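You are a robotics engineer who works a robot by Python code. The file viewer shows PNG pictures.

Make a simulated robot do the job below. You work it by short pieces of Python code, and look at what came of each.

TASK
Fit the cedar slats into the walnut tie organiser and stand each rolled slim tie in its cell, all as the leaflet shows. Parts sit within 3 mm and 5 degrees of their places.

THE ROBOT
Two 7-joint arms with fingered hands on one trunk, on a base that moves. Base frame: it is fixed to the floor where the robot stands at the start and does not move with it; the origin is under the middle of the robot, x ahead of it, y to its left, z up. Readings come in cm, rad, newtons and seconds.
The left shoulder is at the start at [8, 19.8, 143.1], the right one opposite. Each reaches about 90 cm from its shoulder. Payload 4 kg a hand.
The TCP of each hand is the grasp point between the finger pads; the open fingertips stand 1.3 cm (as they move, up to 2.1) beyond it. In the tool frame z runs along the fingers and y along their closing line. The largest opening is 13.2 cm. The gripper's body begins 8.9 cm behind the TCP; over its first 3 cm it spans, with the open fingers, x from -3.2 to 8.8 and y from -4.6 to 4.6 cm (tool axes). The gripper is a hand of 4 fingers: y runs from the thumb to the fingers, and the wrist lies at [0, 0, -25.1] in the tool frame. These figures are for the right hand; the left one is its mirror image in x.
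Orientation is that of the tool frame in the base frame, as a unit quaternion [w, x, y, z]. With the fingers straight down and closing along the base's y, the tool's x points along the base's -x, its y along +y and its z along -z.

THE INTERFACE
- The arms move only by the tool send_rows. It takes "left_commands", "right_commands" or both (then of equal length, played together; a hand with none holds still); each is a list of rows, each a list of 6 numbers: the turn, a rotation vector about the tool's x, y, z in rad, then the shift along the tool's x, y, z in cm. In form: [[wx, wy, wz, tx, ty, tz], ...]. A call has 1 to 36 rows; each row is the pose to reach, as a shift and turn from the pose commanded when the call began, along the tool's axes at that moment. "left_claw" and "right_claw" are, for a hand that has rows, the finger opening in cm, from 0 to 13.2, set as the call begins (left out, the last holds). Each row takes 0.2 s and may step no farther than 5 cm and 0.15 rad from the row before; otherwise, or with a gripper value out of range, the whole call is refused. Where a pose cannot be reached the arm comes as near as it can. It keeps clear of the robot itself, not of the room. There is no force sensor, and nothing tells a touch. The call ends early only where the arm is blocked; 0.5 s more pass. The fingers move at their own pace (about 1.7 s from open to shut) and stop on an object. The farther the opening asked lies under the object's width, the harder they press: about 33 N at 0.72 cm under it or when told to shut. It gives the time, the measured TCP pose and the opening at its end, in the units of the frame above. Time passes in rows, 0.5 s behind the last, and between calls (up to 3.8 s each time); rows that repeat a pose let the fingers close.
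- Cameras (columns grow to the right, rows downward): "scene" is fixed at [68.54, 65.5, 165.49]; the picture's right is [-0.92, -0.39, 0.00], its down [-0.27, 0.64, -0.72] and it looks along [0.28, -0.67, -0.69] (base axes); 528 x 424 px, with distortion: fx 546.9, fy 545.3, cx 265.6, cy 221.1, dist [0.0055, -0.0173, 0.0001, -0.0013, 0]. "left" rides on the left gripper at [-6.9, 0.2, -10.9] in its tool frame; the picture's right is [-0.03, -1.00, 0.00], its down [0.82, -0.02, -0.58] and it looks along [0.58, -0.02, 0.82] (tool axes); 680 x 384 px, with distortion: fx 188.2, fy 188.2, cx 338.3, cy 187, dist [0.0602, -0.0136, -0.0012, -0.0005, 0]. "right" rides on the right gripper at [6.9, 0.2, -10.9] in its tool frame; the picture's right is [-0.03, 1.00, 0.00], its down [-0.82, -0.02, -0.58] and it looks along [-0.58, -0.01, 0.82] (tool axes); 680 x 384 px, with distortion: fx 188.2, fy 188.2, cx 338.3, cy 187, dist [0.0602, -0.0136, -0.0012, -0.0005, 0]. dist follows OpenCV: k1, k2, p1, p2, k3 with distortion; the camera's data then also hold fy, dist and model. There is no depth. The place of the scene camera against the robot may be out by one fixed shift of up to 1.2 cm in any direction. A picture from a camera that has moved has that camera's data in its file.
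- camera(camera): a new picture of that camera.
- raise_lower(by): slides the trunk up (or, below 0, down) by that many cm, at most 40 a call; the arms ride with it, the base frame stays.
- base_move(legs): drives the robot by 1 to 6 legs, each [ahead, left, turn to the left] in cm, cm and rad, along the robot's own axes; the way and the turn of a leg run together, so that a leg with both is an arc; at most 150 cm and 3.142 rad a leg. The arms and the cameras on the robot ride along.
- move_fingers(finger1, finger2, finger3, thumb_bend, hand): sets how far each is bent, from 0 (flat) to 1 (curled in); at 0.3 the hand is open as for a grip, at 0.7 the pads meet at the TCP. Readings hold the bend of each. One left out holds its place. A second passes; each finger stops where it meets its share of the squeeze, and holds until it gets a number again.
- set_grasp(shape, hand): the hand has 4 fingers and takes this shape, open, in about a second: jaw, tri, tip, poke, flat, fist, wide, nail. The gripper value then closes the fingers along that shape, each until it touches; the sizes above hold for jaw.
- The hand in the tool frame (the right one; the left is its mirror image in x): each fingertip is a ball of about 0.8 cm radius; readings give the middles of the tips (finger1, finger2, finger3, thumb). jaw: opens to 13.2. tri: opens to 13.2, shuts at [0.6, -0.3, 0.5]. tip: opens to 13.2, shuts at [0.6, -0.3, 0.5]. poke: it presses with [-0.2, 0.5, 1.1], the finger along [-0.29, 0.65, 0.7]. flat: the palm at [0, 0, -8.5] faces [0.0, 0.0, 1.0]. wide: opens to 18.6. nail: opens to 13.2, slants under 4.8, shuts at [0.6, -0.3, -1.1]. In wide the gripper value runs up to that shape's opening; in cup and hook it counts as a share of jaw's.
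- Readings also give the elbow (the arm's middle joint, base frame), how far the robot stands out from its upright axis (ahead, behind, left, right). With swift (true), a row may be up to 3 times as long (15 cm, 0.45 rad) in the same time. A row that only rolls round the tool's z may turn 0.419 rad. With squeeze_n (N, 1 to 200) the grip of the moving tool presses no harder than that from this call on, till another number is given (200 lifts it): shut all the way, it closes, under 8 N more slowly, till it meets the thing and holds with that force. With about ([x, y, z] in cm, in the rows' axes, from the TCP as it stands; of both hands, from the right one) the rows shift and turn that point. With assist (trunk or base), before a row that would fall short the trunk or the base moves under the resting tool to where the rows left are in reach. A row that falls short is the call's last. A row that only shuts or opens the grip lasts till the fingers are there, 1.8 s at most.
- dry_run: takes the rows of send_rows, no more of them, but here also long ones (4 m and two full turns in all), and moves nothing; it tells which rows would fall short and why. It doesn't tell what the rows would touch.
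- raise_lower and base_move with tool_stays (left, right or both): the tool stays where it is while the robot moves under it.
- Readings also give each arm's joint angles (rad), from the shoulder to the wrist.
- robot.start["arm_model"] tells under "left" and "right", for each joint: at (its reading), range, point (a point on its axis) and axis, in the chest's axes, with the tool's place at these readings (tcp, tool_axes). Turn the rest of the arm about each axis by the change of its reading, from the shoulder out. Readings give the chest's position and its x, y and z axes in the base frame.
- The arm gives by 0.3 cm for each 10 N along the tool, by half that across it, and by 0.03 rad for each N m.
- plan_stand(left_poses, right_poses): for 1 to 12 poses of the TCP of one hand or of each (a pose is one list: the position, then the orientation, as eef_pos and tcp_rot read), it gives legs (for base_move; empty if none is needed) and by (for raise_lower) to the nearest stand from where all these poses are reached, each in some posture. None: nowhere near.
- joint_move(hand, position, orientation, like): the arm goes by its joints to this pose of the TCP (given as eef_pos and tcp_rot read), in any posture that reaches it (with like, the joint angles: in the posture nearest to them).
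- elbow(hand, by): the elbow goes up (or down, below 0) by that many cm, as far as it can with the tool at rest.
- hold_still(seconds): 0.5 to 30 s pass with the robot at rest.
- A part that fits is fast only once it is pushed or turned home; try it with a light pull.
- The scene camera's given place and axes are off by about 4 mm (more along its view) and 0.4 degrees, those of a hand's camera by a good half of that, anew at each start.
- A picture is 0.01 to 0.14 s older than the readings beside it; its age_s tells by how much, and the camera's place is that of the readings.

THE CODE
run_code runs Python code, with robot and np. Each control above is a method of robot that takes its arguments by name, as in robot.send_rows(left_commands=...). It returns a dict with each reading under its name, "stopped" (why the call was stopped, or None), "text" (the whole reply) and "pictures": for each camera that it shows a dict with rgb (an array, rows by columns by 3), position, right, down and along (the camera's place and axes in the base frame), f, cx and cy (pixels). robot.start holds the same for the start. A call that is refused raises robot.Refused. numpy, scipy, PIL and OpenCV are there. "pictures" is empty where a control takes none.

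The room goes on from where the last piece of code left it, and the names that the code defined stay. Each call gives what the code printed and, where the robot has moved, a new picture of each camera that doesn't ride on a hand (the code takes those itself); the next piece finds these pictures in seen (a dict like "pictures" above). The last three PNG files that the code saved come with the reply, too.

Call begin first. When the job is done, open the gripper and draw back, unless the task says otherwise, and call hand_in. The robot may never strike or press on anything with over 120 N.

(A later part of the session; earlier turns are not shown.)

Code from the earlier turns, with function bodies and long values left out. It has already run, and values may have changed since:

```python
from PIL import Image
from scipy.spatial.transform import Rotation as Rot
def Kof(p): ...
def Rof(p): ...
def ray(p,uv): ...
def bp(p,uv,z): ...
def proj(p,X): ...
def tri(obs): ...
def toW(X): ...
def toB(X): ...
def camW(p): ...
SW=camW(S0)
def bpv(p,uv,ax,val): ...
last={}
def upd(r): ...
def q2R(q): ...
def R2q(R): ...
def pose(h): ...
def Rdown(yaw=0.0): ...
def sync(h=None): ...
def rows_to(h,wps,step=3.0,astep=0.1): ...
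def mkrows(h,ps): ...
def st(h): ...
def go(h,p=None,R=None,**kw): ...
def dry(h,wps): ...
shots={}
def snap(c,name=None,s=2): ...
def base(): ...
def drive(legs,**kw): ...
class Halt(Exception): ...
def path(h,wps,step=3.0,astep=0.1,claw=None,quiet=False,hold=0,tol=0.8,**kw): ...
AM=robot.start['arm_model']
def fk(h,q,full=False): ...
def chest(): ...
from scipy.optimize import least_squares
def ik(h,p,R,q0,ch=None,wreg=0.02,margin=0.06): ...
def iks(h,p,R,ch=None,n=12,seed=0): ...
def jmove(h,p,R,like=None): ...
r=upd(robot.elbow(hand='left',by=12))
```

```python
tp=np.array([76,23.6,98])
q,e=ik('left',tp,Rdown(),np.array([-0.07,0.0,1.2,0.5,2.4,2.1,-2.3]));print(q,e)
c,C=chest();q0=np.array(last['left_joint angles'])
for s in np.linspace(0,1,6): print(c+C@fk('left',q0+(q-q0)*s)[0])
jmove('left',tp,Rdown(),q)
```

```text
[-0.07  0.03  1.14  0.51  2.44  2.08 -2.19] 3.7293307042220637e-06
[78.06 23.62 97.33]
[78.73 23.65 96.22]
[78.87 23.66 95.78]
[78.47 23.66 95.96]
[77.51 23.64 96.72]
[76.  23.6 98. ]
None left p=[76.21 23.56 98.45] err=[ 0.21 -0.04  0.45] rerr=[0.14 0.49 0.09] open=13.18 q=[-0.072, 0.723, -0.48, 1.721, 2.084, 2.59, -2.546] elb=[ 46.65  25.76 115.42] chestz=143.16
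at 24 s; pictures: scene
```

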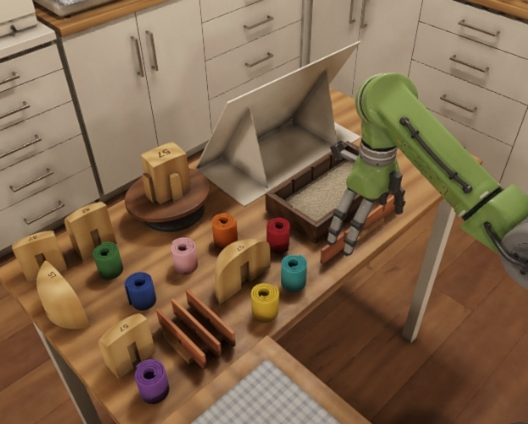

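```python
def maxz(h,du,dv,R,q3rng,q0):
    c,C=chest();rg=np.array(AM[h]['range']);lo=rg[:,0]+.03;hi=rg[:,1]-.03;lo[2],hi[2]=q3rng
    b=base();res=[]
    for z in np.arange(80,130,2.):
        pl=C.T@(np.array([b[0]+du,b[1]+dv,z])-c);Rl=C.T@R
        f=lambda q:np.r_[fk(h,q)[0]-pl,20*Rot.from_matrix(fk(h,q)[1]@Rl.T).as_rotvec()]
        s=least_squares(f,np.clip(q0,lo+1e-3,hi-1e-3),bounds=(lo,hi),max_nfev=25)
        if np.linalg.norm(s.fun)<.1: res.append(z)
    return (res[0],res[-1]) if res else None
for du in [35,45,55,62,68,71]:
    print(du,maxz('left',du,20,Rdown(),(-.42,0),[0,.7,-.3,1.5,2.2,2.4,-2.4]),maxz('left',du,20,Rdown(),(0,1.62),[0,0,1.2,.5,2.2,2.4,-2.4]))
r=upd(robot.elbow(hand='left',by=-4));sync();print(st('left'))
```

```text
35 (np.float64(88.0), np.float64(90.0)) (np.float64(80.0), np.float64(96.0))
45 None (np.float64(86.0), np.float64(110.0))
55 (np.float64(80.0), np.float64(80.0)) None
62 (np.float64(86.0), np.float64(86.0)) (np.float64(126.0), np.float64(126.0))
68 (np.float64(102.0), np.float64(116.0)) None
71 (np.float64(104.0), np.float64(112.0)) (np.float64(112.0), np.float64(112.0))
left p=[76.22 23.64 98.28] err=[0. 0. 0.] rerr=[0. 0. 0.] open=13.18 q=[-0.072, 0.717, -0.478, 1.731, 2.082, 2.592, -2.548] elb=[ 46.52  26.02 115.39] chestz=143.16
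at 25 s; pictures: scene
```

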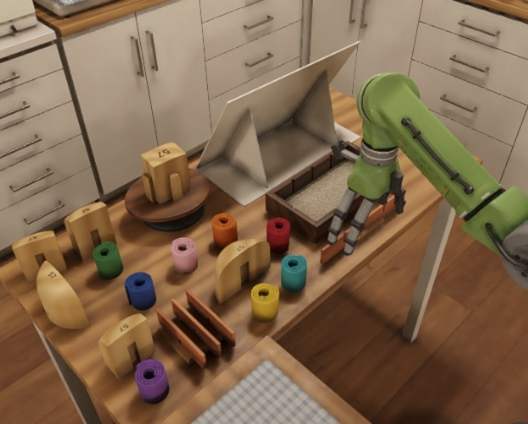

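```python
b=base()
wp=[([b[0]+66,b[1]+8,103],Rdown()),([b[0]+66,b[1]+2,107],Rdown()),([b[0]+65,b[1]-3,112],Rdown())]
dry('left',wp)
path('left',wp)
```

```text
every row is in reach
left fingertips at the last pose, as now bent (base frame): [[84.5, -21.9, 111.5], [81.1, -20.5, 111.5], [75.5, -34.2, 111.6], [78.8, -35.5, 111.6]]
left p=[ 84.62   4.79 112.1 ] err=[-0.21 -0.02  0.1 ] rerr=[-0.18 -0.27  0.09] open=13.18 q=[-0.374, 1.199, -0.33, 1.091, 2.119, 2.553, -2.213] elb=[ 56.68  16.   129.09] chestz=143.31
at 28 s; pictures: scene
```

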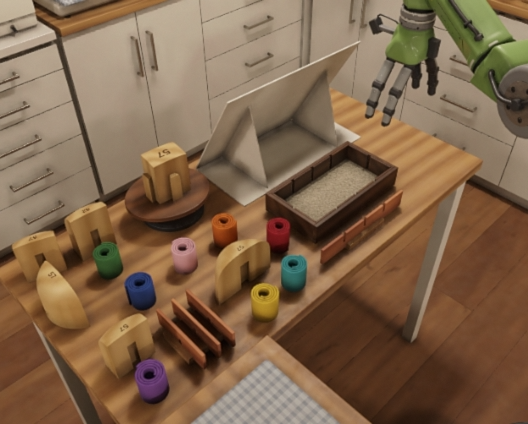

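```python
drive([[8,0,0]]);snap('left','a1')
drive([[12,0,0]]);snap('left','a2')
print(st('left'));print(st('right'))
```

```text
base [28.16  7.89 -0.01] None
base [39.77  7.63 -0.01] None
left p=[104.52   4.67 112.  ] err=[0. 0. 0.] rerr=[0. 0. 0.] open=13.18 q=[-0.372, 1.199, -0.33, 1.091, 2.115, 2.557, -2.217] elb=[ 76.61  16.08 129.09] chestz=143.32
right p=[ 75.92 -20.24 103.53] err=[0. 0. 0.] rerr=[0. 0. 0.] open=13.18 q=[0.264, -0.728, 1.239, 1.541, 1.26, -2.824, -0.576] elb=[ 47.79 -12.32 117.89] chestz=143.32
at 32 s; pictures: scene, a1.png, a2.png
```

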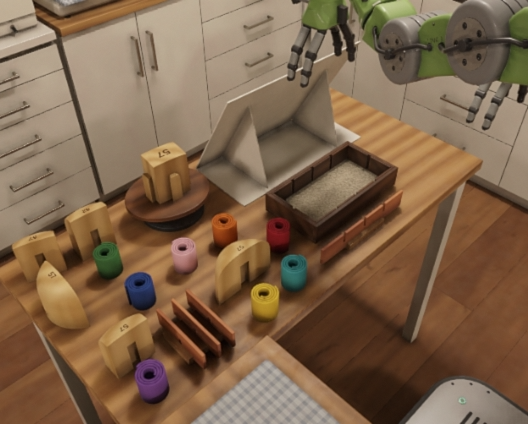

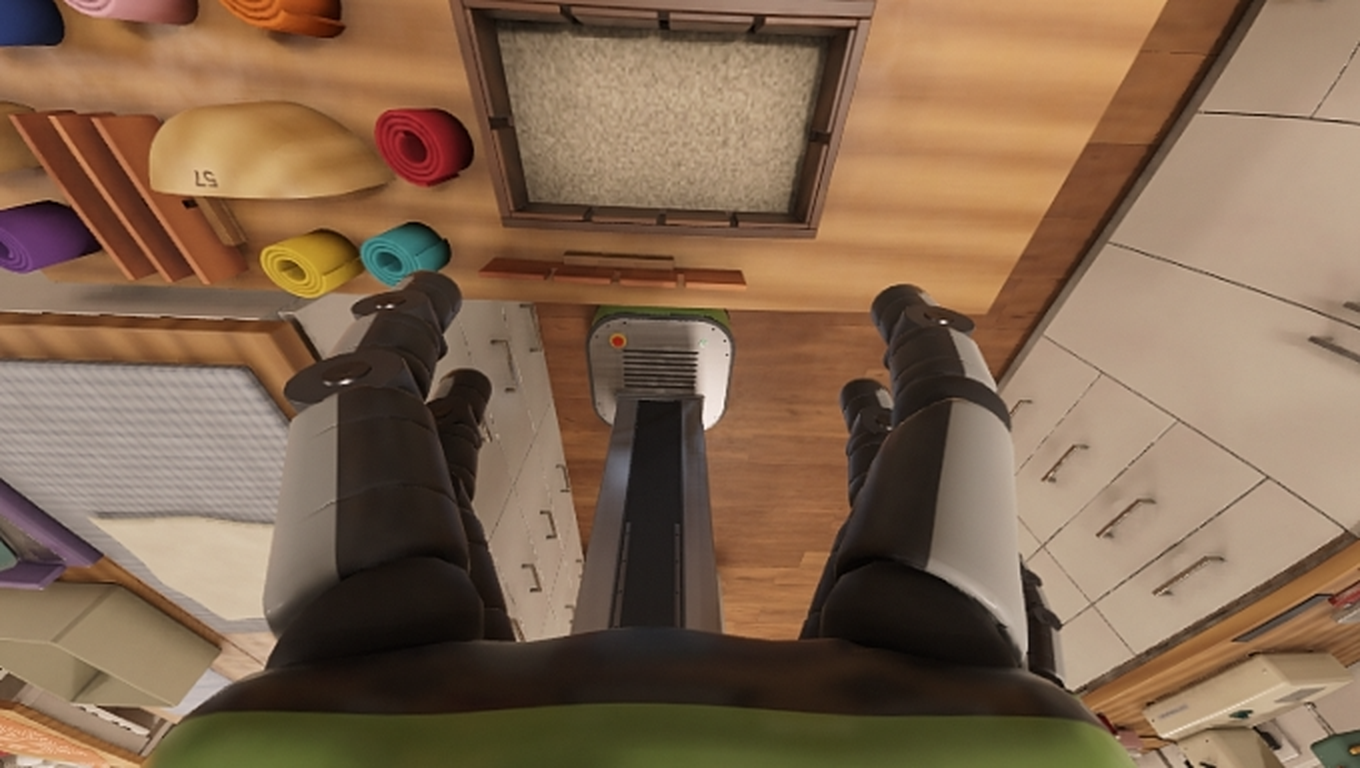

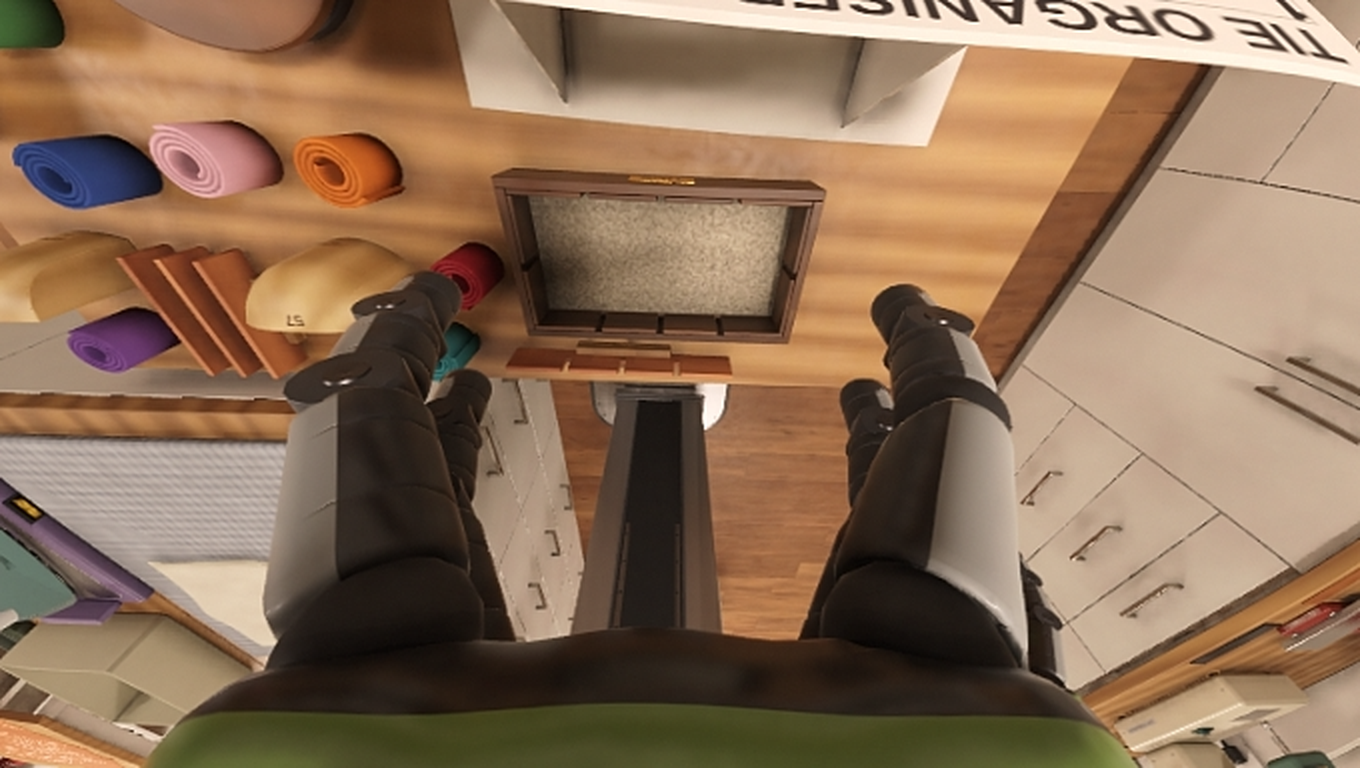

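```python
drive([[24,0,0]]);p=snap('left','a3')
print(st('left'));print(st('right'))
Image.fromarray(p['rgb'][::-1,::-1]).resize((2040,1152),Image.LANCZOS).save('a3r.png')
```

```text
base [64.12  7.41 -0.  ] None
left p=[128.97   4.51 112.05] err=[0. 0. 0.] rerr=[0. 0. 0.] open=13.18 q=[-0.372, 1.201, -0.33, 1.089, 2.117, 2.555, -2.215] elb=[100.58  15.64 129.34] chestz=143.36
right p=[100.24 -20.22 103.5 ] err=[0. 0. 0.] rerr=[0. 0. 0.] open=13.18 q=[0.264, -0.728, 1.239, 1.541, 1.26, -2.824, -0.576] elb=[ 71.96 -12.39 117.88] chestz=143.36
at 34 s; pictures: scene, a3.png
```

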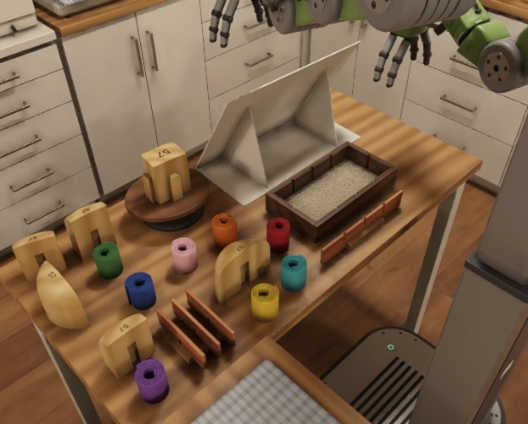

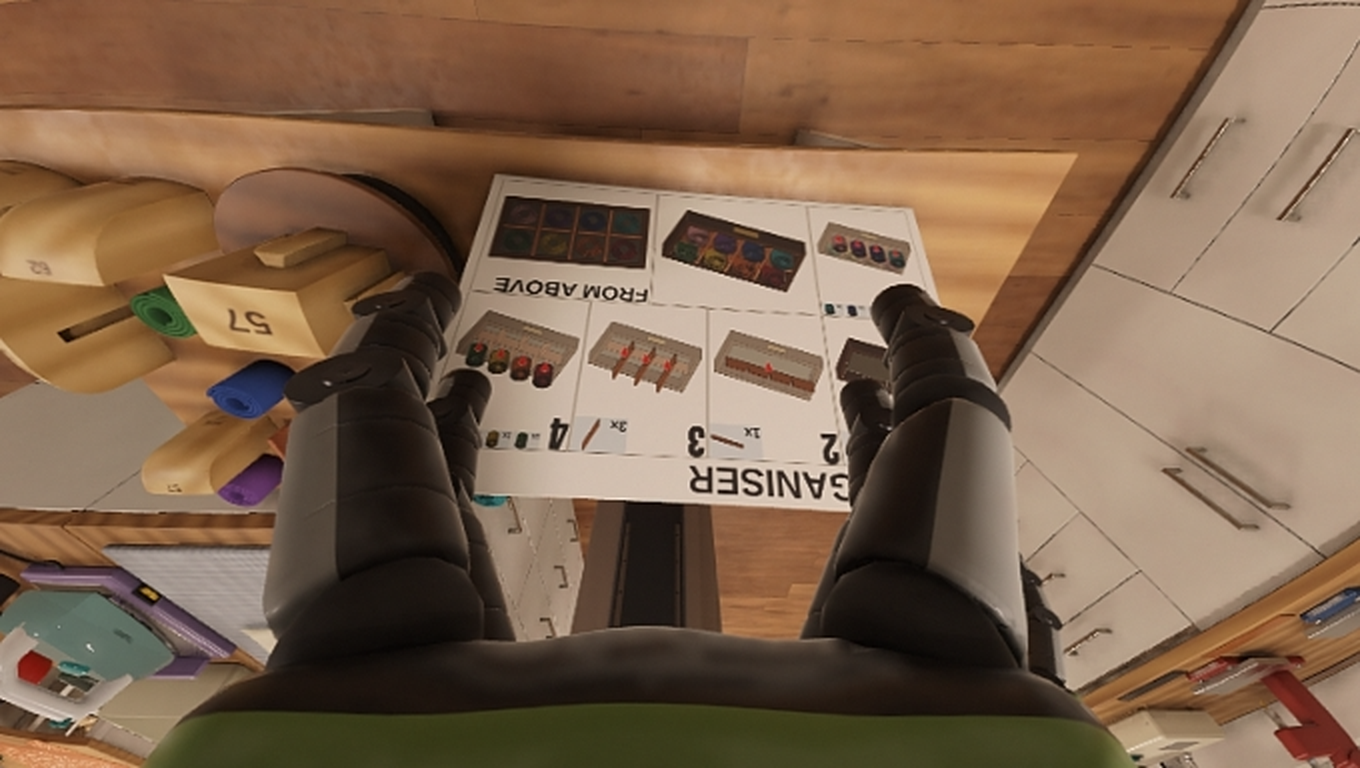

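```python
A3=shots['a3']
c1=tri([(A3,[495/2,174/2]),(SW,[592/3,502/3])]);print(c1)
print(bp(A3,[[495/2,174/2],[914/2,209/2]],80.3))
print(bp(A3,[[480/2,494/2],[848/2,510/2]],105.5))
print(bp(shots['a2'],[[500/2,2/2],[1358/2,82/2]],105.5))
def trunk(by,**kw):
    r=upd(robot.raise_lower(by=by,**kw));sync();print('trunk',last['chest position'][2],r['stopped'])
trunk(-10)
p=snap('left');shots['a4']=p
def rot180(p,name,box=None,s=3):
    im=Image.fromarray(p['rgb'][::-1,::-1])
    if box: im=im.crop(box)
    im.resize((im.width*s,im.height*s),Image.LANCZOS).save(name+'.png')
rot180(p,'a4r',(150,50,530,330),4)
print(st('left'))
```

```text
(array([128.95,  22.04,  79.71]), [3.22, 2.04])
[[129.37  22.2   80.3 ]
 [127.21 -20.59  80.3 ]]
[[112.51  17.99 105.5 ]
 [111.15  -9.09 105.5 ]]
[[113.71  10.41 105.5 ]
 [112.49 -19.88 105.5 ]]
trunk 133.58 None
left p=[128.91   4.62 102.26] err=[0. 0. 0.] rerr=[0. 0. 0.] open=13.18 q=[-0.372, 1.196, -0.325, 1.086, 2.124, 2.545, -2.21] elb=[101.05  15.72 119.27] chestz=133.58
at 36 s; pictures: scene, a4r.png
```

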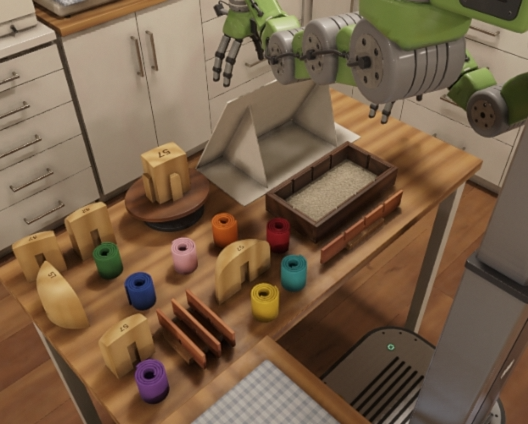

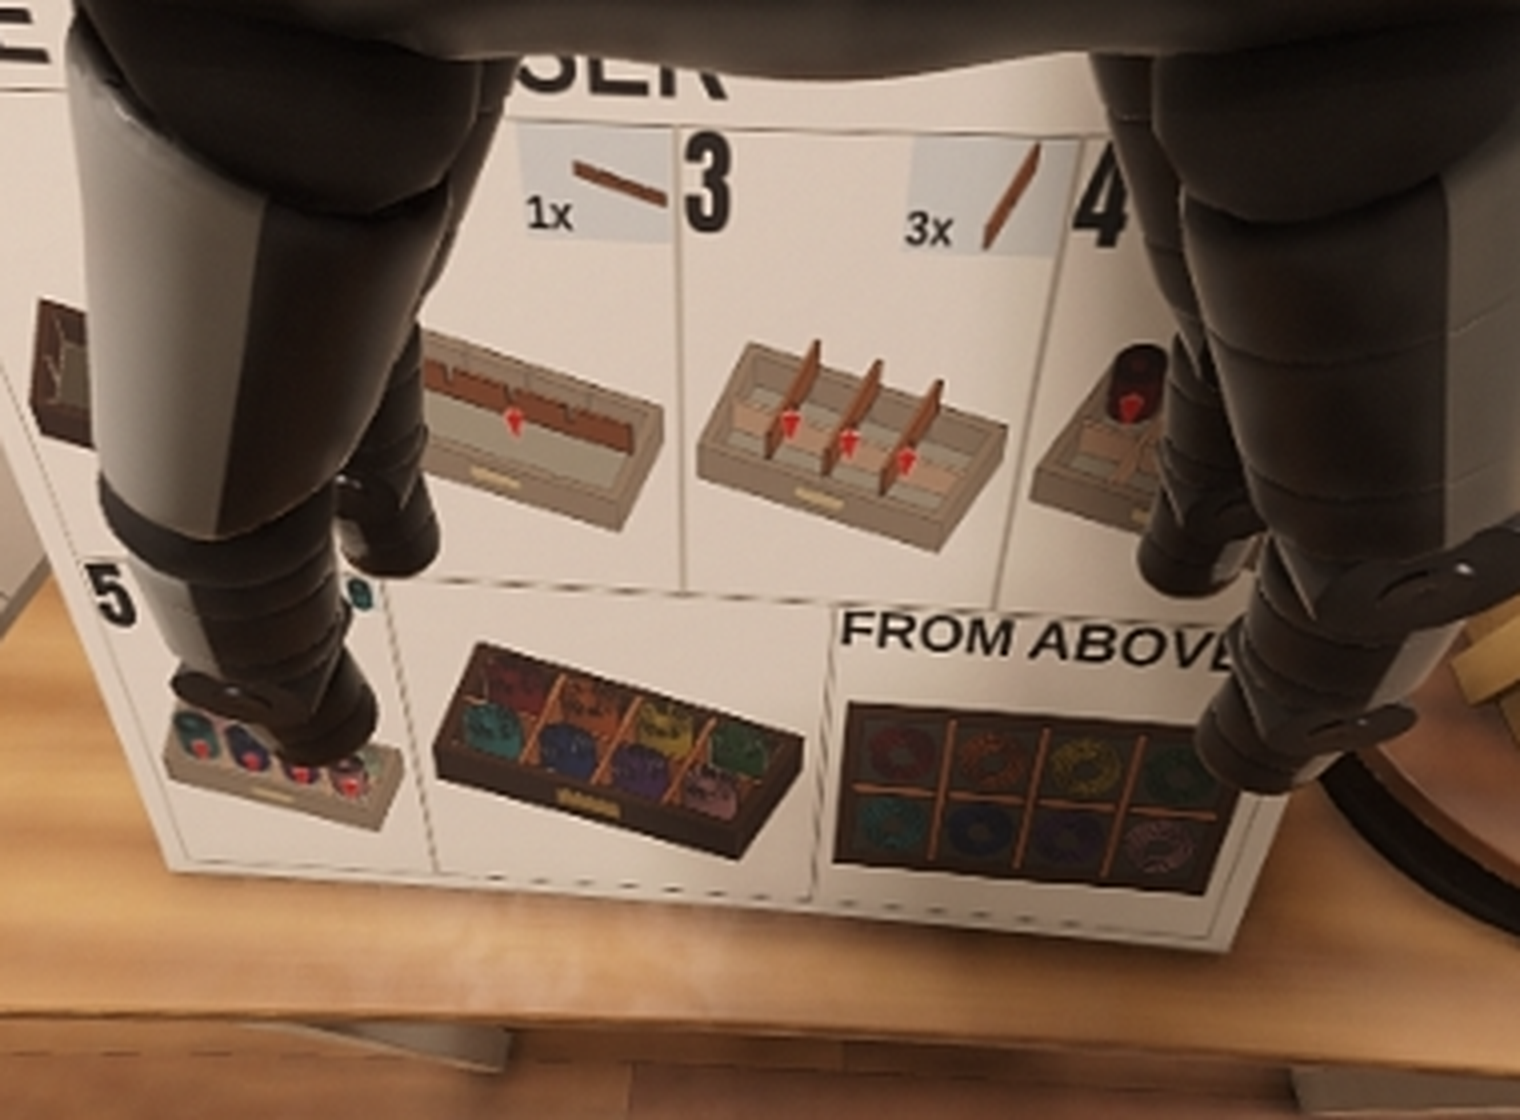

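```python
r=upd(robot.set_grasp(shape='wide',hand='left'));print(last['left_opening'],last['left_fingertips'])
go('left',[128.5,4.6,103],Rdown(0.0),claw=18.6,hold=3)
p=snap('left');shots['a5']=p;rot180(p,'a5r',(100,30,580,330),3)
go('left',[130,12,101],Rdown(0.0))
p=snap('left');shots['a6']=p;rot180(p,'a6r',(150,30,530,330),4)
go('left',[126,-1,103],Rdown(0.25))
p=snap('left');shots['a7']=p;rot180(p,'a7r',(100,30,580,330),3)
```

```text
18.61 [[-1.74, 10.19, -1.21], [1.75, 10.2, -1.17], [1.76, -10.26, -1.19], [-1.79, -10.04, -1.37]]
left p=[128.28   4.56 103.17] err=[-0.22 -0.04  0.17] rerr=[-0.2  -0.16  0.2 ] open=18.61 q=[-0.375, 1.194, -0.328, 1.127, 2.053, 2.634, -2.276] elb=[100.86  15.82 119.31] chestz=133.58
left p=[129.9   11.6  101.11] err=[-0.1  -0.4   0.11] rerr=[-0.22 -0.04  0.2 ] open=18.61 q=[-0.255, 1.129, -0.323, 1.178, 2.066, 2.616, -2.384] elb=[101.29  19.46 117.56] chestz=133.58
left p=[125.89  -1.19 103.14] err=[-0.11 -0.19  0.14] rerr=[-0.29  0.14 -0.01] open=18.61 q=[-0.478, 1.173, -0.267, 1.079, 2.066, 2.618, -1.913] elb=[ 99.44  12.58 119.59] chestz=133.58
at 42 s; pictures: scene, a5r.png, a6r.png, a7r.png
```

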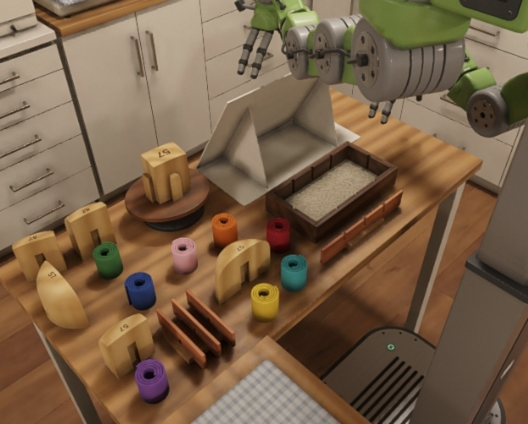

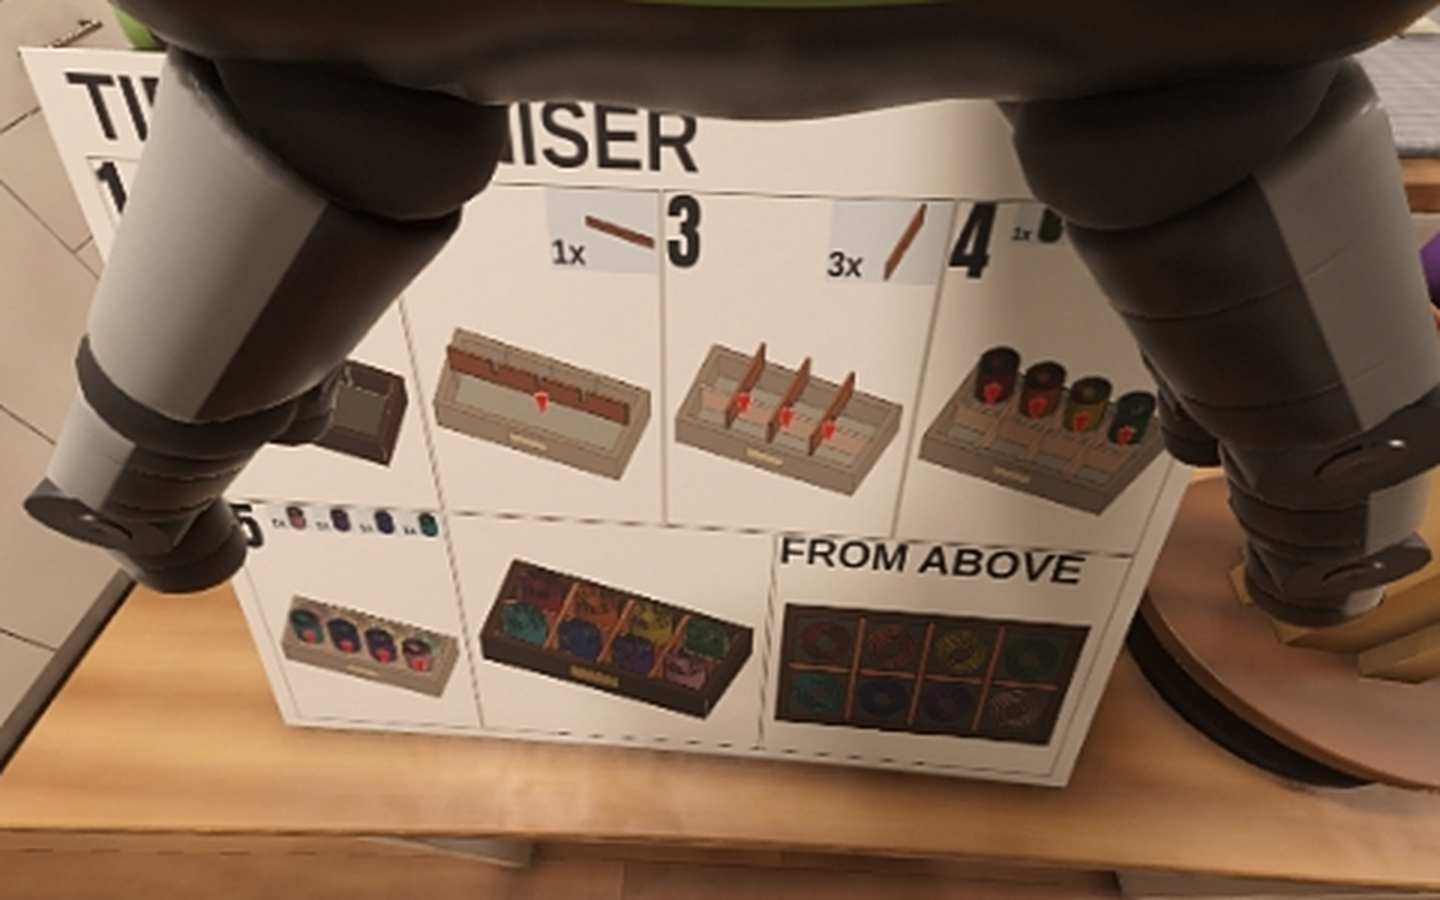

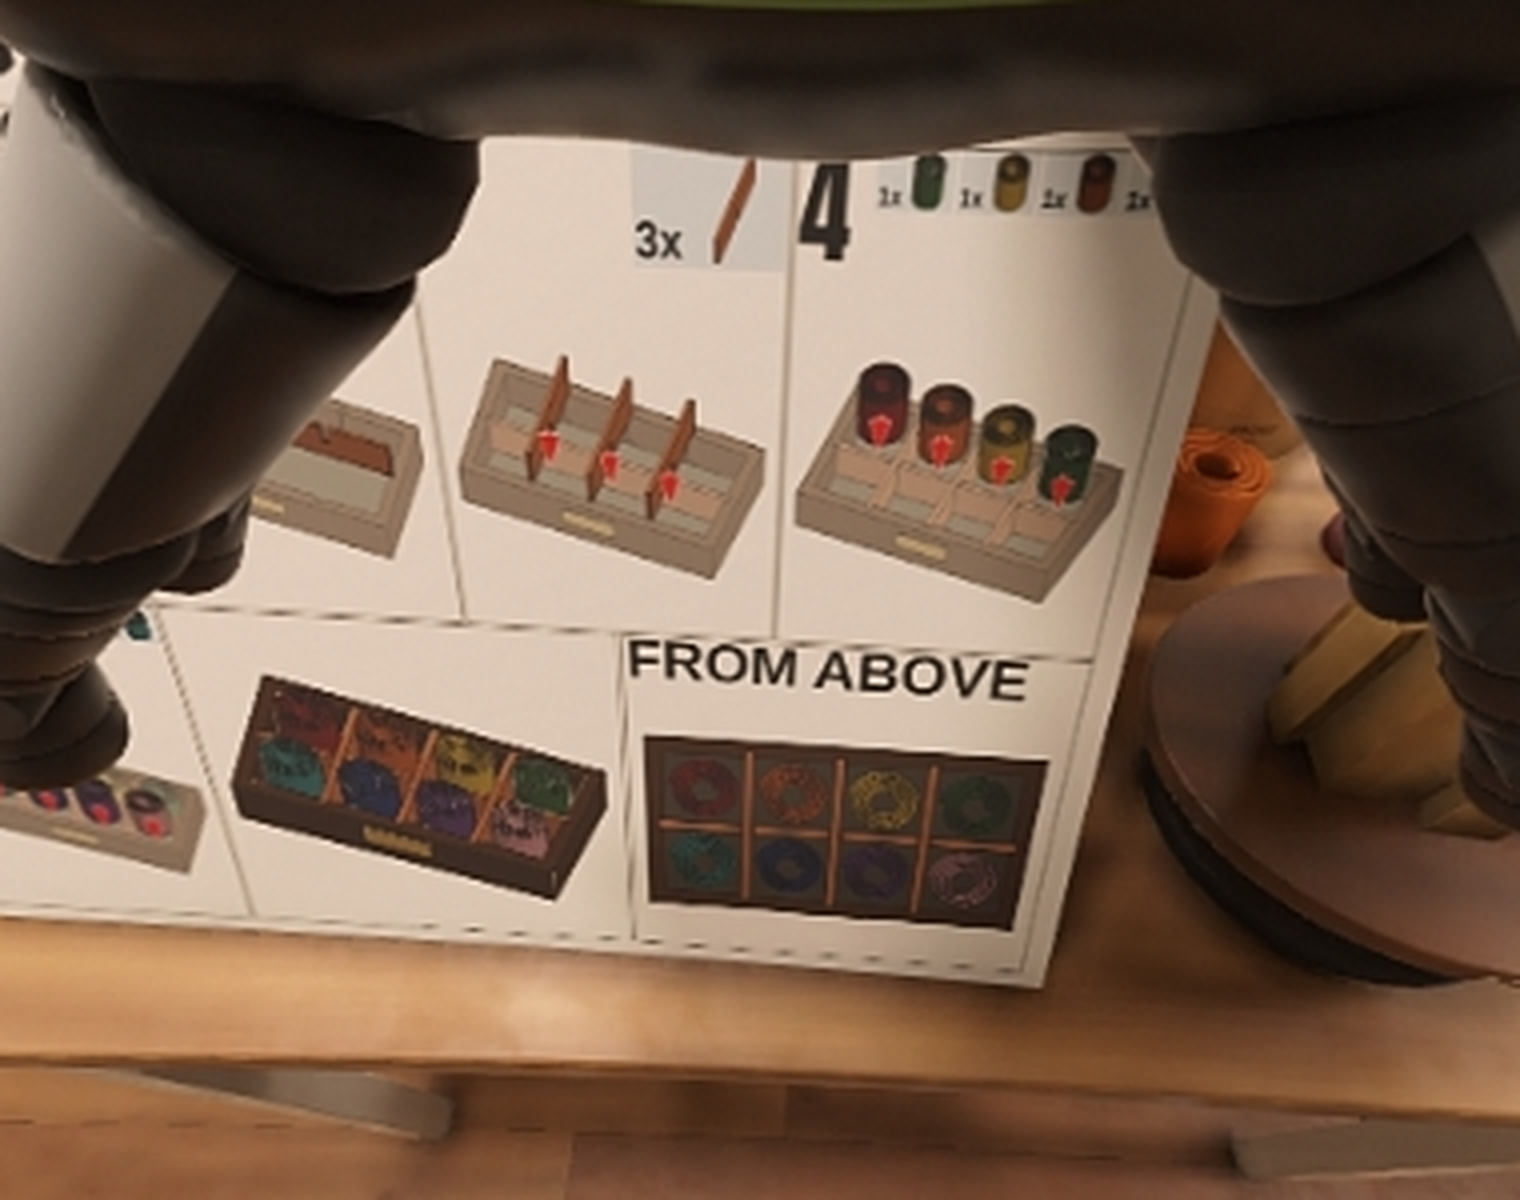

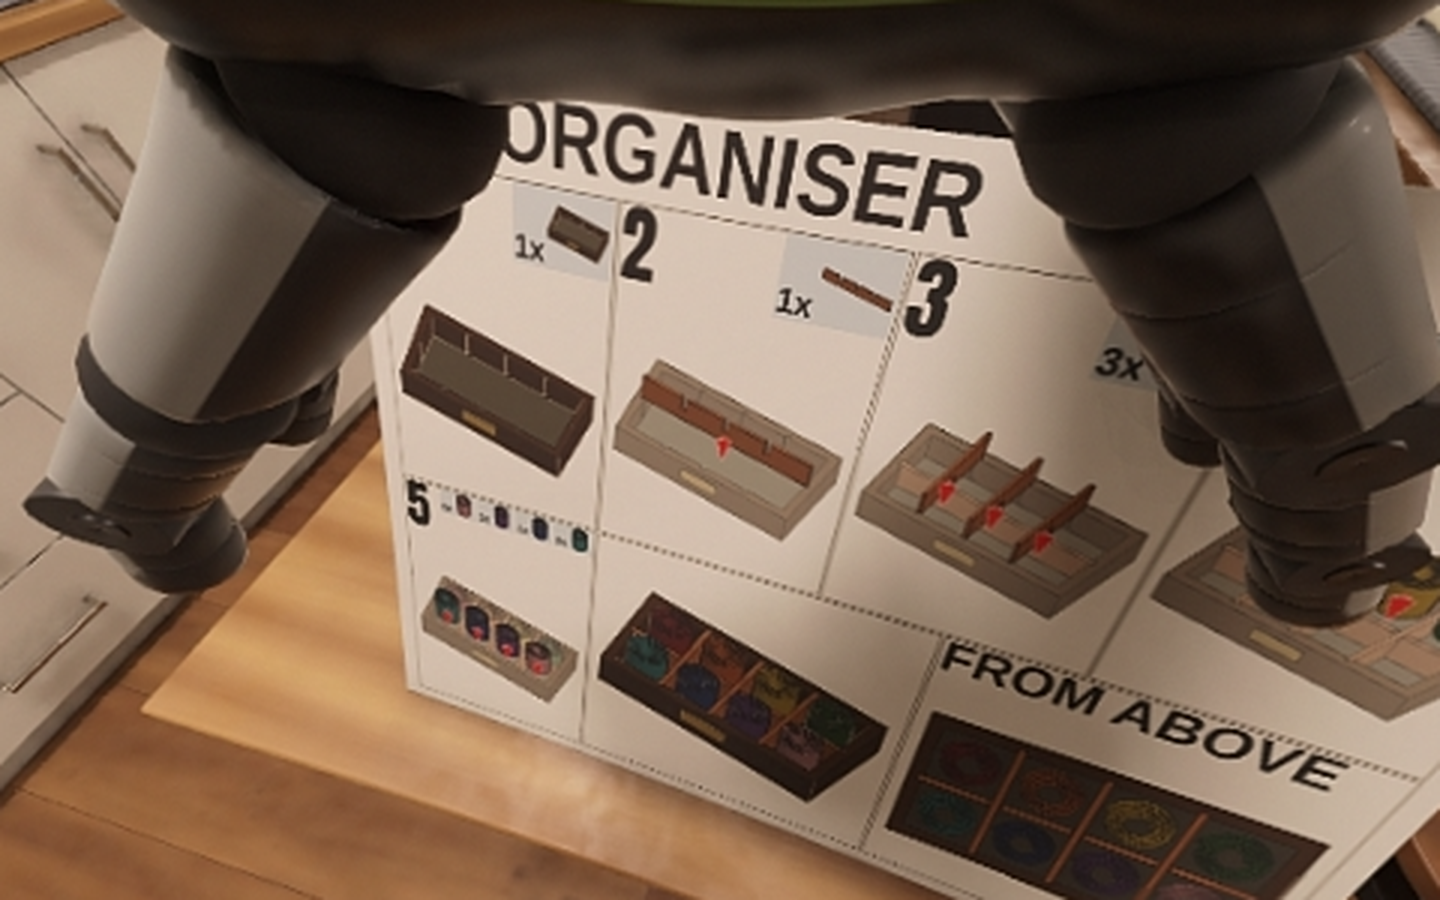

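```python
go('left',[128.5,4.6,102.5],Rdown(0.0))
r=upd(robot.set_grasp(shape='jaw',hand='left'))
trunk(9.7)
print(st('left'))
assert pose('left')[0][2]>111
drive([[-24,0,0]])
print(st('left'))
im=Image.fromarray(shots['a6']['rgb'][::-1,::-1]).crop((200,110,440,280))
a=np.array(im).astype(float)/255;a=a/np.array([.87,.77,.68]);a=np.clip(a,0,1)**0.6
Image.fromarray((a*255).astype('uint8')).resize((1440,1020),Image.LANCZOS).save('z.png')
```

```text
left p=[128.6    4.44 102.6 ] err=[ 0.1  -0.16  0.1 ] rerr=[ 0.    0.58 -0.02] open=18.61 q=[-0.375, 1.176, -0.267, 1.052, 2.1, 2.578, -2.234] elb=[101.24  15.65 119.34] chestz=133.58
trunk 133.71 the arm was blocked (arm near the robot's body); the commanded pose is now the measured one
left p=[128.54   4.3  103.08] err=[0. 0. 0.] rerr=[0. 0. 0.] open=13.2 q=[-0.377, 1.178, -0.262, 1.058, 2.077, 2.604, -2.251] elb=[101.04  15.48 120.1 ] chestz=133.71
Traceback (most recent call last):
  File "code18", line 6, in <module>
    assert pose('left')[0][2]>111
           ^^^^^^^^^^^^^^^^^^^^^^
AssertionError
at 45 s; pictures: scene
```

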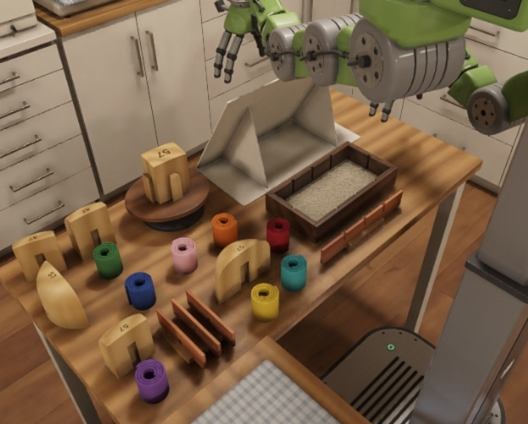

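```python
r=upd(robot.hold_still(seconds=0.5));print(r['text']);print(st('right'))
dry('right',[([101,-32,96],Rdown())]);
snap('right','r');
```

```text
time: 45.1
left_eef_pos: [120.15, -45.25, 103.12]
left_tcp_rot: [-0.003, 0.195, 0.981, 0.0]
left_opening: 13.2
left_shape: jaw
left_bend: [0.3, 0.3, 0.3, 0.29]
left_fingertips: [[-1.81, 7.44, 0.48], [1.81, 7.42, 0.47], [1.82, -7.41, 0.46], [-1.79, -7.41, 0.48]]
left_joint angles: [-0.377, 1.176, -0.262, 1.058, 2.077, 2.604, -2.251]
left_elbow: [99.23, -24.35, 119.91]
right_eef_pos: [84.64, -57.12, 94.19]
right_tcp_rot: [-0.001, 0.2, 0.98, 0.0]
right_opening: 13.18
right_shape: jaw
right_bend: [0.3, 0.3, 0.3, 0.3]
right_fingertips: [[1.82, 7.38, 0.53], [-1.8, 7.37, 0.46], [-1.82, -7.36, 0.51], [1.82, -7.41, 0.46]]
right_joint angles: [0.265, -0.735, 1.251, 1.536, 1.258, -2.822, -0.578]
right_elbow: [61.81, -39.17, 108.77]
trunk travel left (down, up): [-74.7, 9.3]
robot x, y, heading: [62.05, -17.77, -0.398]
stands out: [73.9, 27.5, 28.5, 35.7]
chest position: [62.32, -17.92, 133.72]
chest axes: [[0.9204, -0.3909, -0.0023], [0.3909, 0.9204, 0.0008], [0.0018, -0.0017, 1.0]]
right p=[100.08 -20.25  94.19] err=[-0.04 -0.03  0.  ] rerr=[-0.   -0.   -0.11] open=13.18 q=[0.265, -0.735, 1.251, 1.536, 1.258, -2.822, -0.578] elb=[ 72.11 -12.44 108.77] chestz=133.72
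every row is in reach
right fingertips at the last pose, as now bent (base frame): [[82.1, -60.7, 95.7], [85.4, -62.1, 95.7], [79.7, -75.8, 95.7], [76.4, -74.4, 95.7]]
at 45 s; pictures: scene, r.png
```

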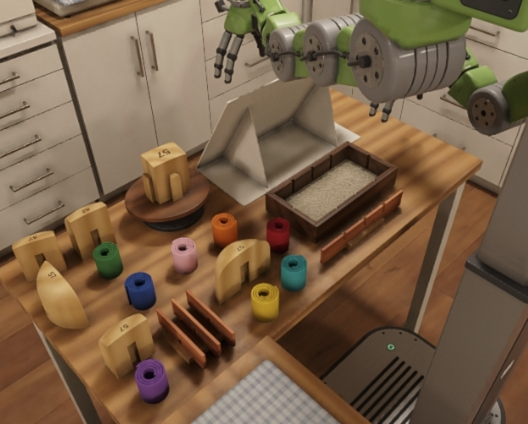

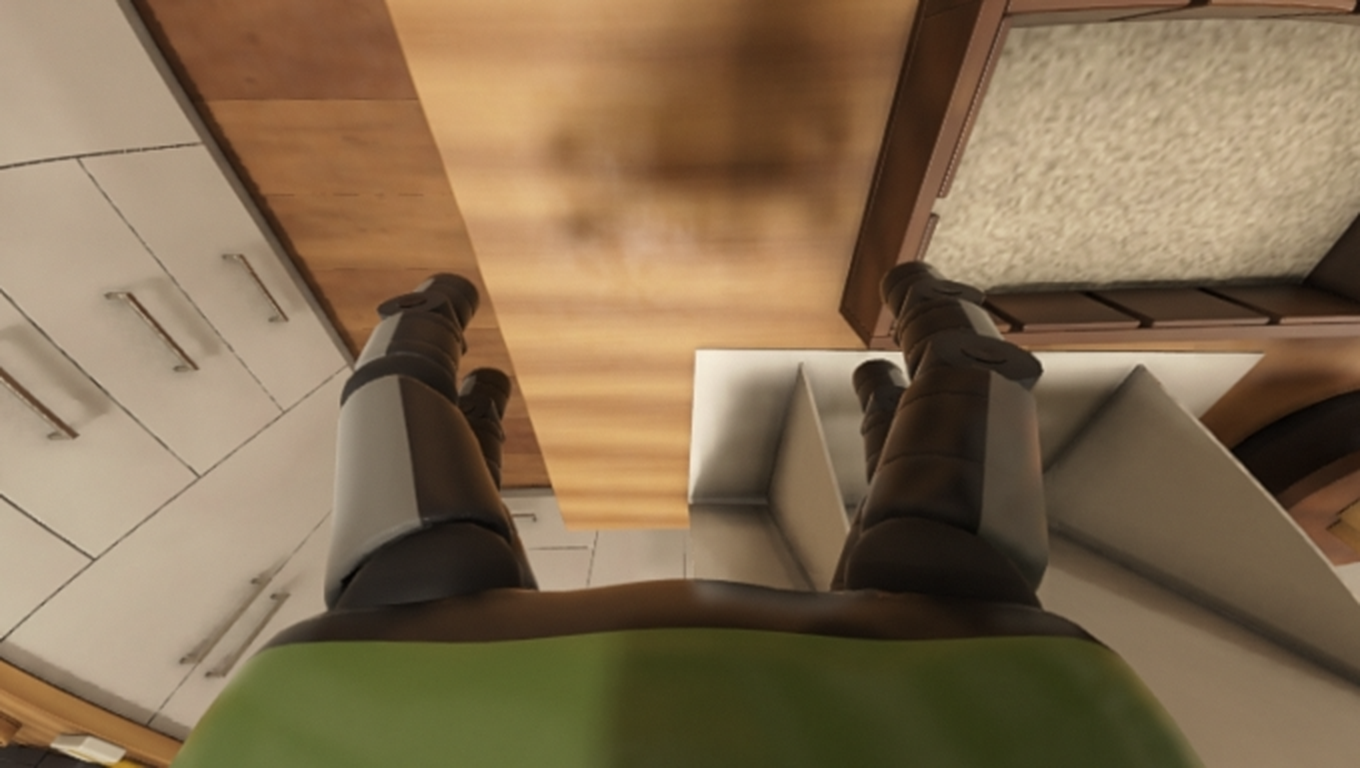

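```python
sync()
path('right',[([102,-30,95],Rdown()),([104,-40,96],Rdown())])
trunk(9.3)
print(st('left'));print(st('right'))
```

```text
right p=[104.09 -39.9   96.13] err=[0.09 0.1  0.13] rerr=[ 0.02 -0.11 -0.02] open=13.18 q=[0.703, -0.232, 1.293, 0.925, 1.08, -2.618, -1.204] elb=[ 81.68 -20.67 112.26] chestz=133.74
trunk 142.9 None
left p=[128.63   4.35 112.35] err=[0. 0. 0.] rerr=[0. 0. 0.] open=13.2 q=[-0.377, 1.168, -0.246, 1.052, 2.075, 2.608, -2.253] elb=[101.11  15.6  129.23] chestz=142.9
right p=[104.35 -40.09 105.26] err=[0. 0. 0.] rerr=[0. 0. 0.] open=13.18 q=[0.705, -0.236, 1.312, 0.902, 1.068, -2.602, -1.218] elb=[ 81.51 -20.43 121.59] chestz=142.9
at 50 s; pictures: scene
```

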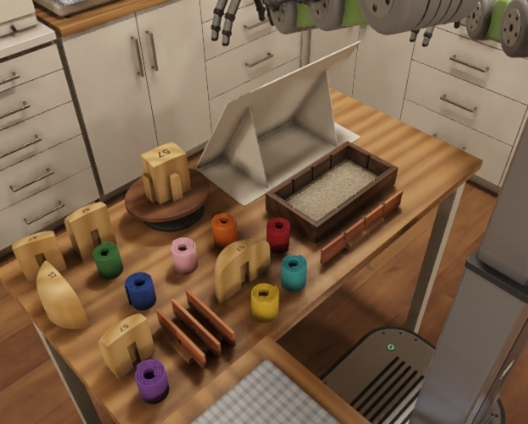

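```python
drive([[-27,0,0]])
print(st('left'))
im=Image.fromarray(shots['a6']['rgb'][::-1,::-1]).crop((200,110,440,280))
a=np.array(im).astype(float)/255;a=a/np.array([.87,.77,.68]);a=np.clip(a,0,1)**0.6
Image.fromarray((a*255).astype('uint8')).resize((1440,1020),Image.LANCZOS).save('z.png')
snap('left','b0');
```

```text
base [37.13  7.75 -0.01] None
left p=[101.38   4.53 112.64] err=[0. 0. 0.] rerr=[0. 0. 0.] open=13.2 q=[-0.377, 1.166, -0.244, 1.056, 2.07, 2.613, -2.258] elb=[ 73.99  15.85 129.09] chestz=142.92
at 52 s; pictures: scene, z.png, b0.png
```

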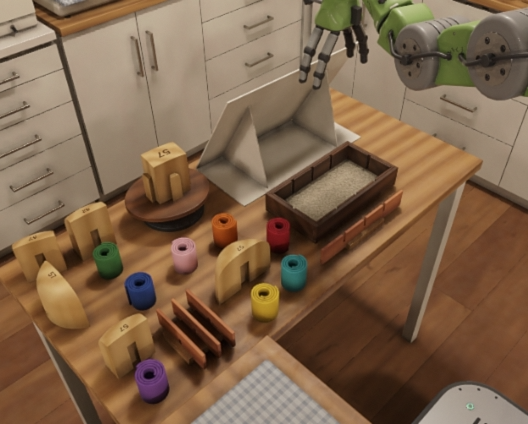

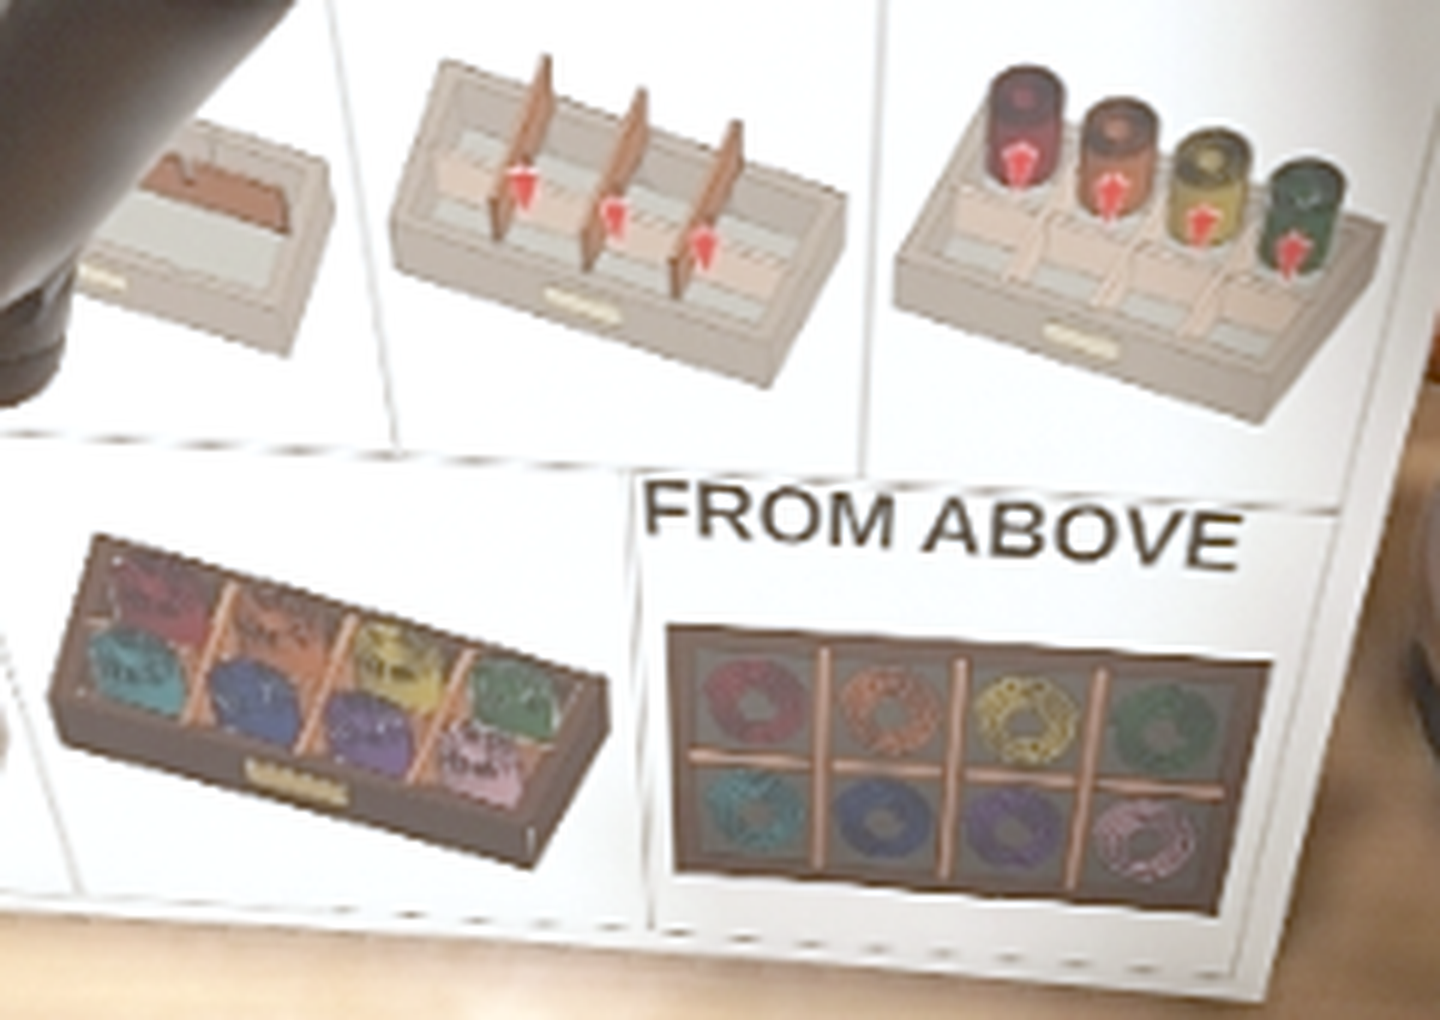

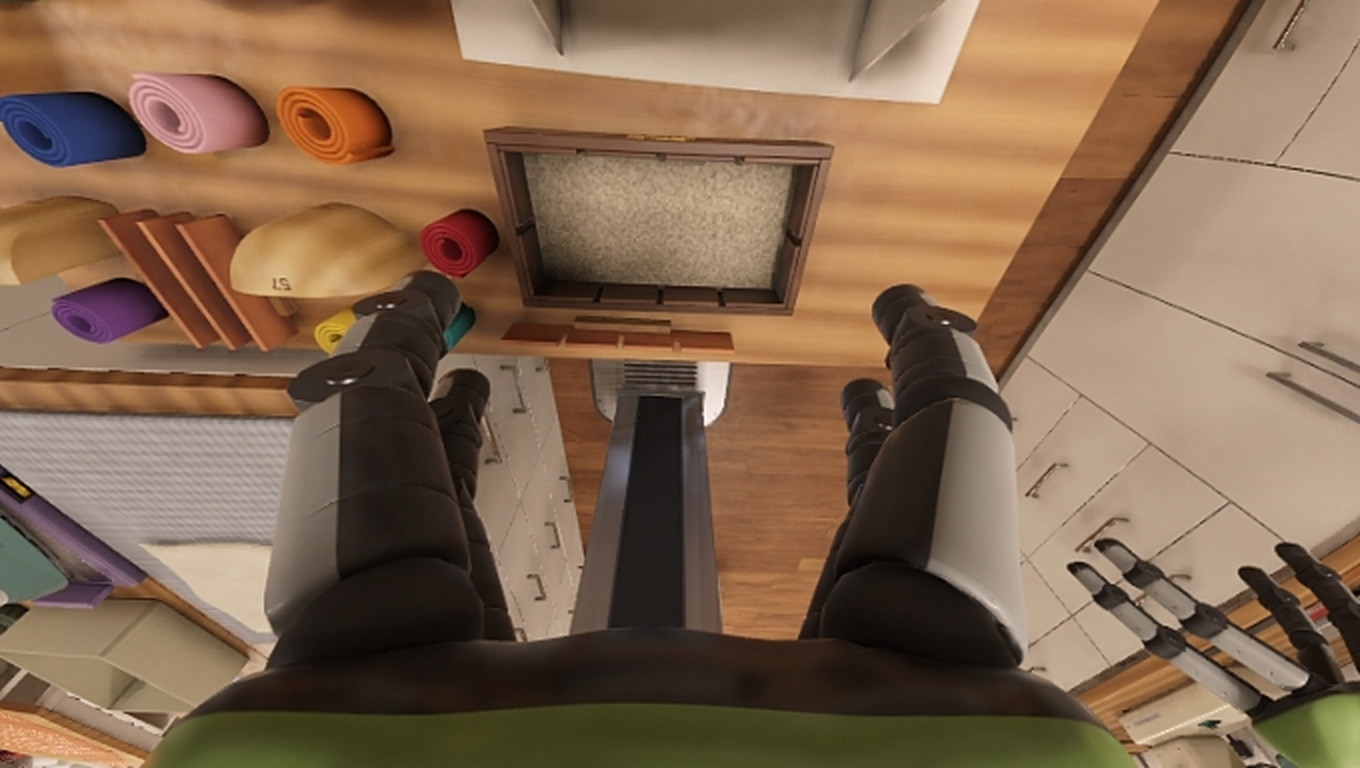

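```python
def zrange(p,h='left'):
    c,C=chest();s=c+C@np.array([7.7,19.79 if h=='left' else -19.72,0]);r=np.hypot(*(np.array(p)[:2]-s[:2]))
    return r, s[2]-25.1-np.sqrt(max(0,64.2**2-r*r)), s[2]-25.1+11.2-33.3*np.sqrt(max(0,1-((r-28.6)/33.3)**2))
path('left',[([95,7,105],Rdown()),([84,12,96],Rdown())])
drive([[10,-7.5,0]])
cal=[]
def calshot(name=None):
    r=upd(robot.camera(camera='left'));p=camW(r['pictures']['left']);p['tool']=pose('left');cal.append(p)
    if name:
        shots[name]=p;im=Image.fromarray(p['rgb']);im.resize((im.width*2,im.height*2),Image.LANCZOS).save(name+'.png')
    return p
print(zrange([95,6]),zrange([86,6]))
go('left',[95,6,94],Rdown(0),hold=2);calshot('c0')
go('left',[94,12,94],Rdown(0.0),hold=2);calshot()
go('left',[95,8,94],Rdown(np.pi/4),hold=2);calshot()
go('left',[96.5,10,94],Rdown(np.pi/2),hold=2);calshot('c1')
go('left',[96.5,0,92],Rdown(np.pi/2),hold=2);calshot('c2')
```

```text
left p=[83.96 12.09 95.97] err=[-0.04  0.09 -0.03] rerr=[-0.25  0.07  0.09] open=13.2 q=[-0.363, 0.367, -0.206, 1.855, 1.995, 2.702, -2.347] elb=[ 57.01  22.79 111.25] chestz=142.85
base [47.03  0.44 -0.  ] None
(np.float64(41.52486878288036), np.float64(68.92310957708006), np.float64(98.39622252663257)) (np.float64(33.13947144147899), np.float64(62.900005045305036), np.float64(96.09646040848364))
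left p=[94.68  6.1  94.08] err=[-0.32  0.1   0.08] rerr=[-0.05 -0.36  0.09] open=13.2 q=[-0.33, 0.356, -0.22, 1.824, 2.119, 2.546, -2.253] elb=[ 66.18  15.89 110.92] chestz=142.98
left p=[93.76 12.05 94.15] err=[-0.24  0.05  0.15] rerr=[-0.05 -0.36  0.09] open=13.2 q=[-0.194, 0.272, -0.199, 1.911, 2.073, 2.606, -2.438] elb=[ 64.51  18.23 110.48] chestz=142.98
left p=[94.67  8.18 94.16] err=[-0.33  0.18  0.16] rerr=[-0.1  -0.06  0.17] open=13.2 q=[-0.283, 0.325, -0.183, 1.827, 2.098, 2.576, -1.538] elb=[ 66.3   16.67 110.91] chestz=142.98
left p=[96.24 10.06 94.12] err=[-0.26  0.06  0.12] rerr=[-0.1   0.06 -0.27] open=13.2 q=[-0.225, 0.346, -0.171, 1.777, 2.124, 2.546, -0.792] elb=[ 67.2   16.93 111.04] chestz=142.98
left p=[96.5   0.24 92.17] err=[0.   0.24 0.17] rerr=[-0.06 -0.1   0.15] open=13.2 q=[-0.438, 0.443, -0.19, 1.599, 2.272, 2.342, -0.422] elb=[ 68.77  13.54 112.56] chestz=142.98
at 65 s; pictures: scene, c0.png, c1.png, c2.png
```

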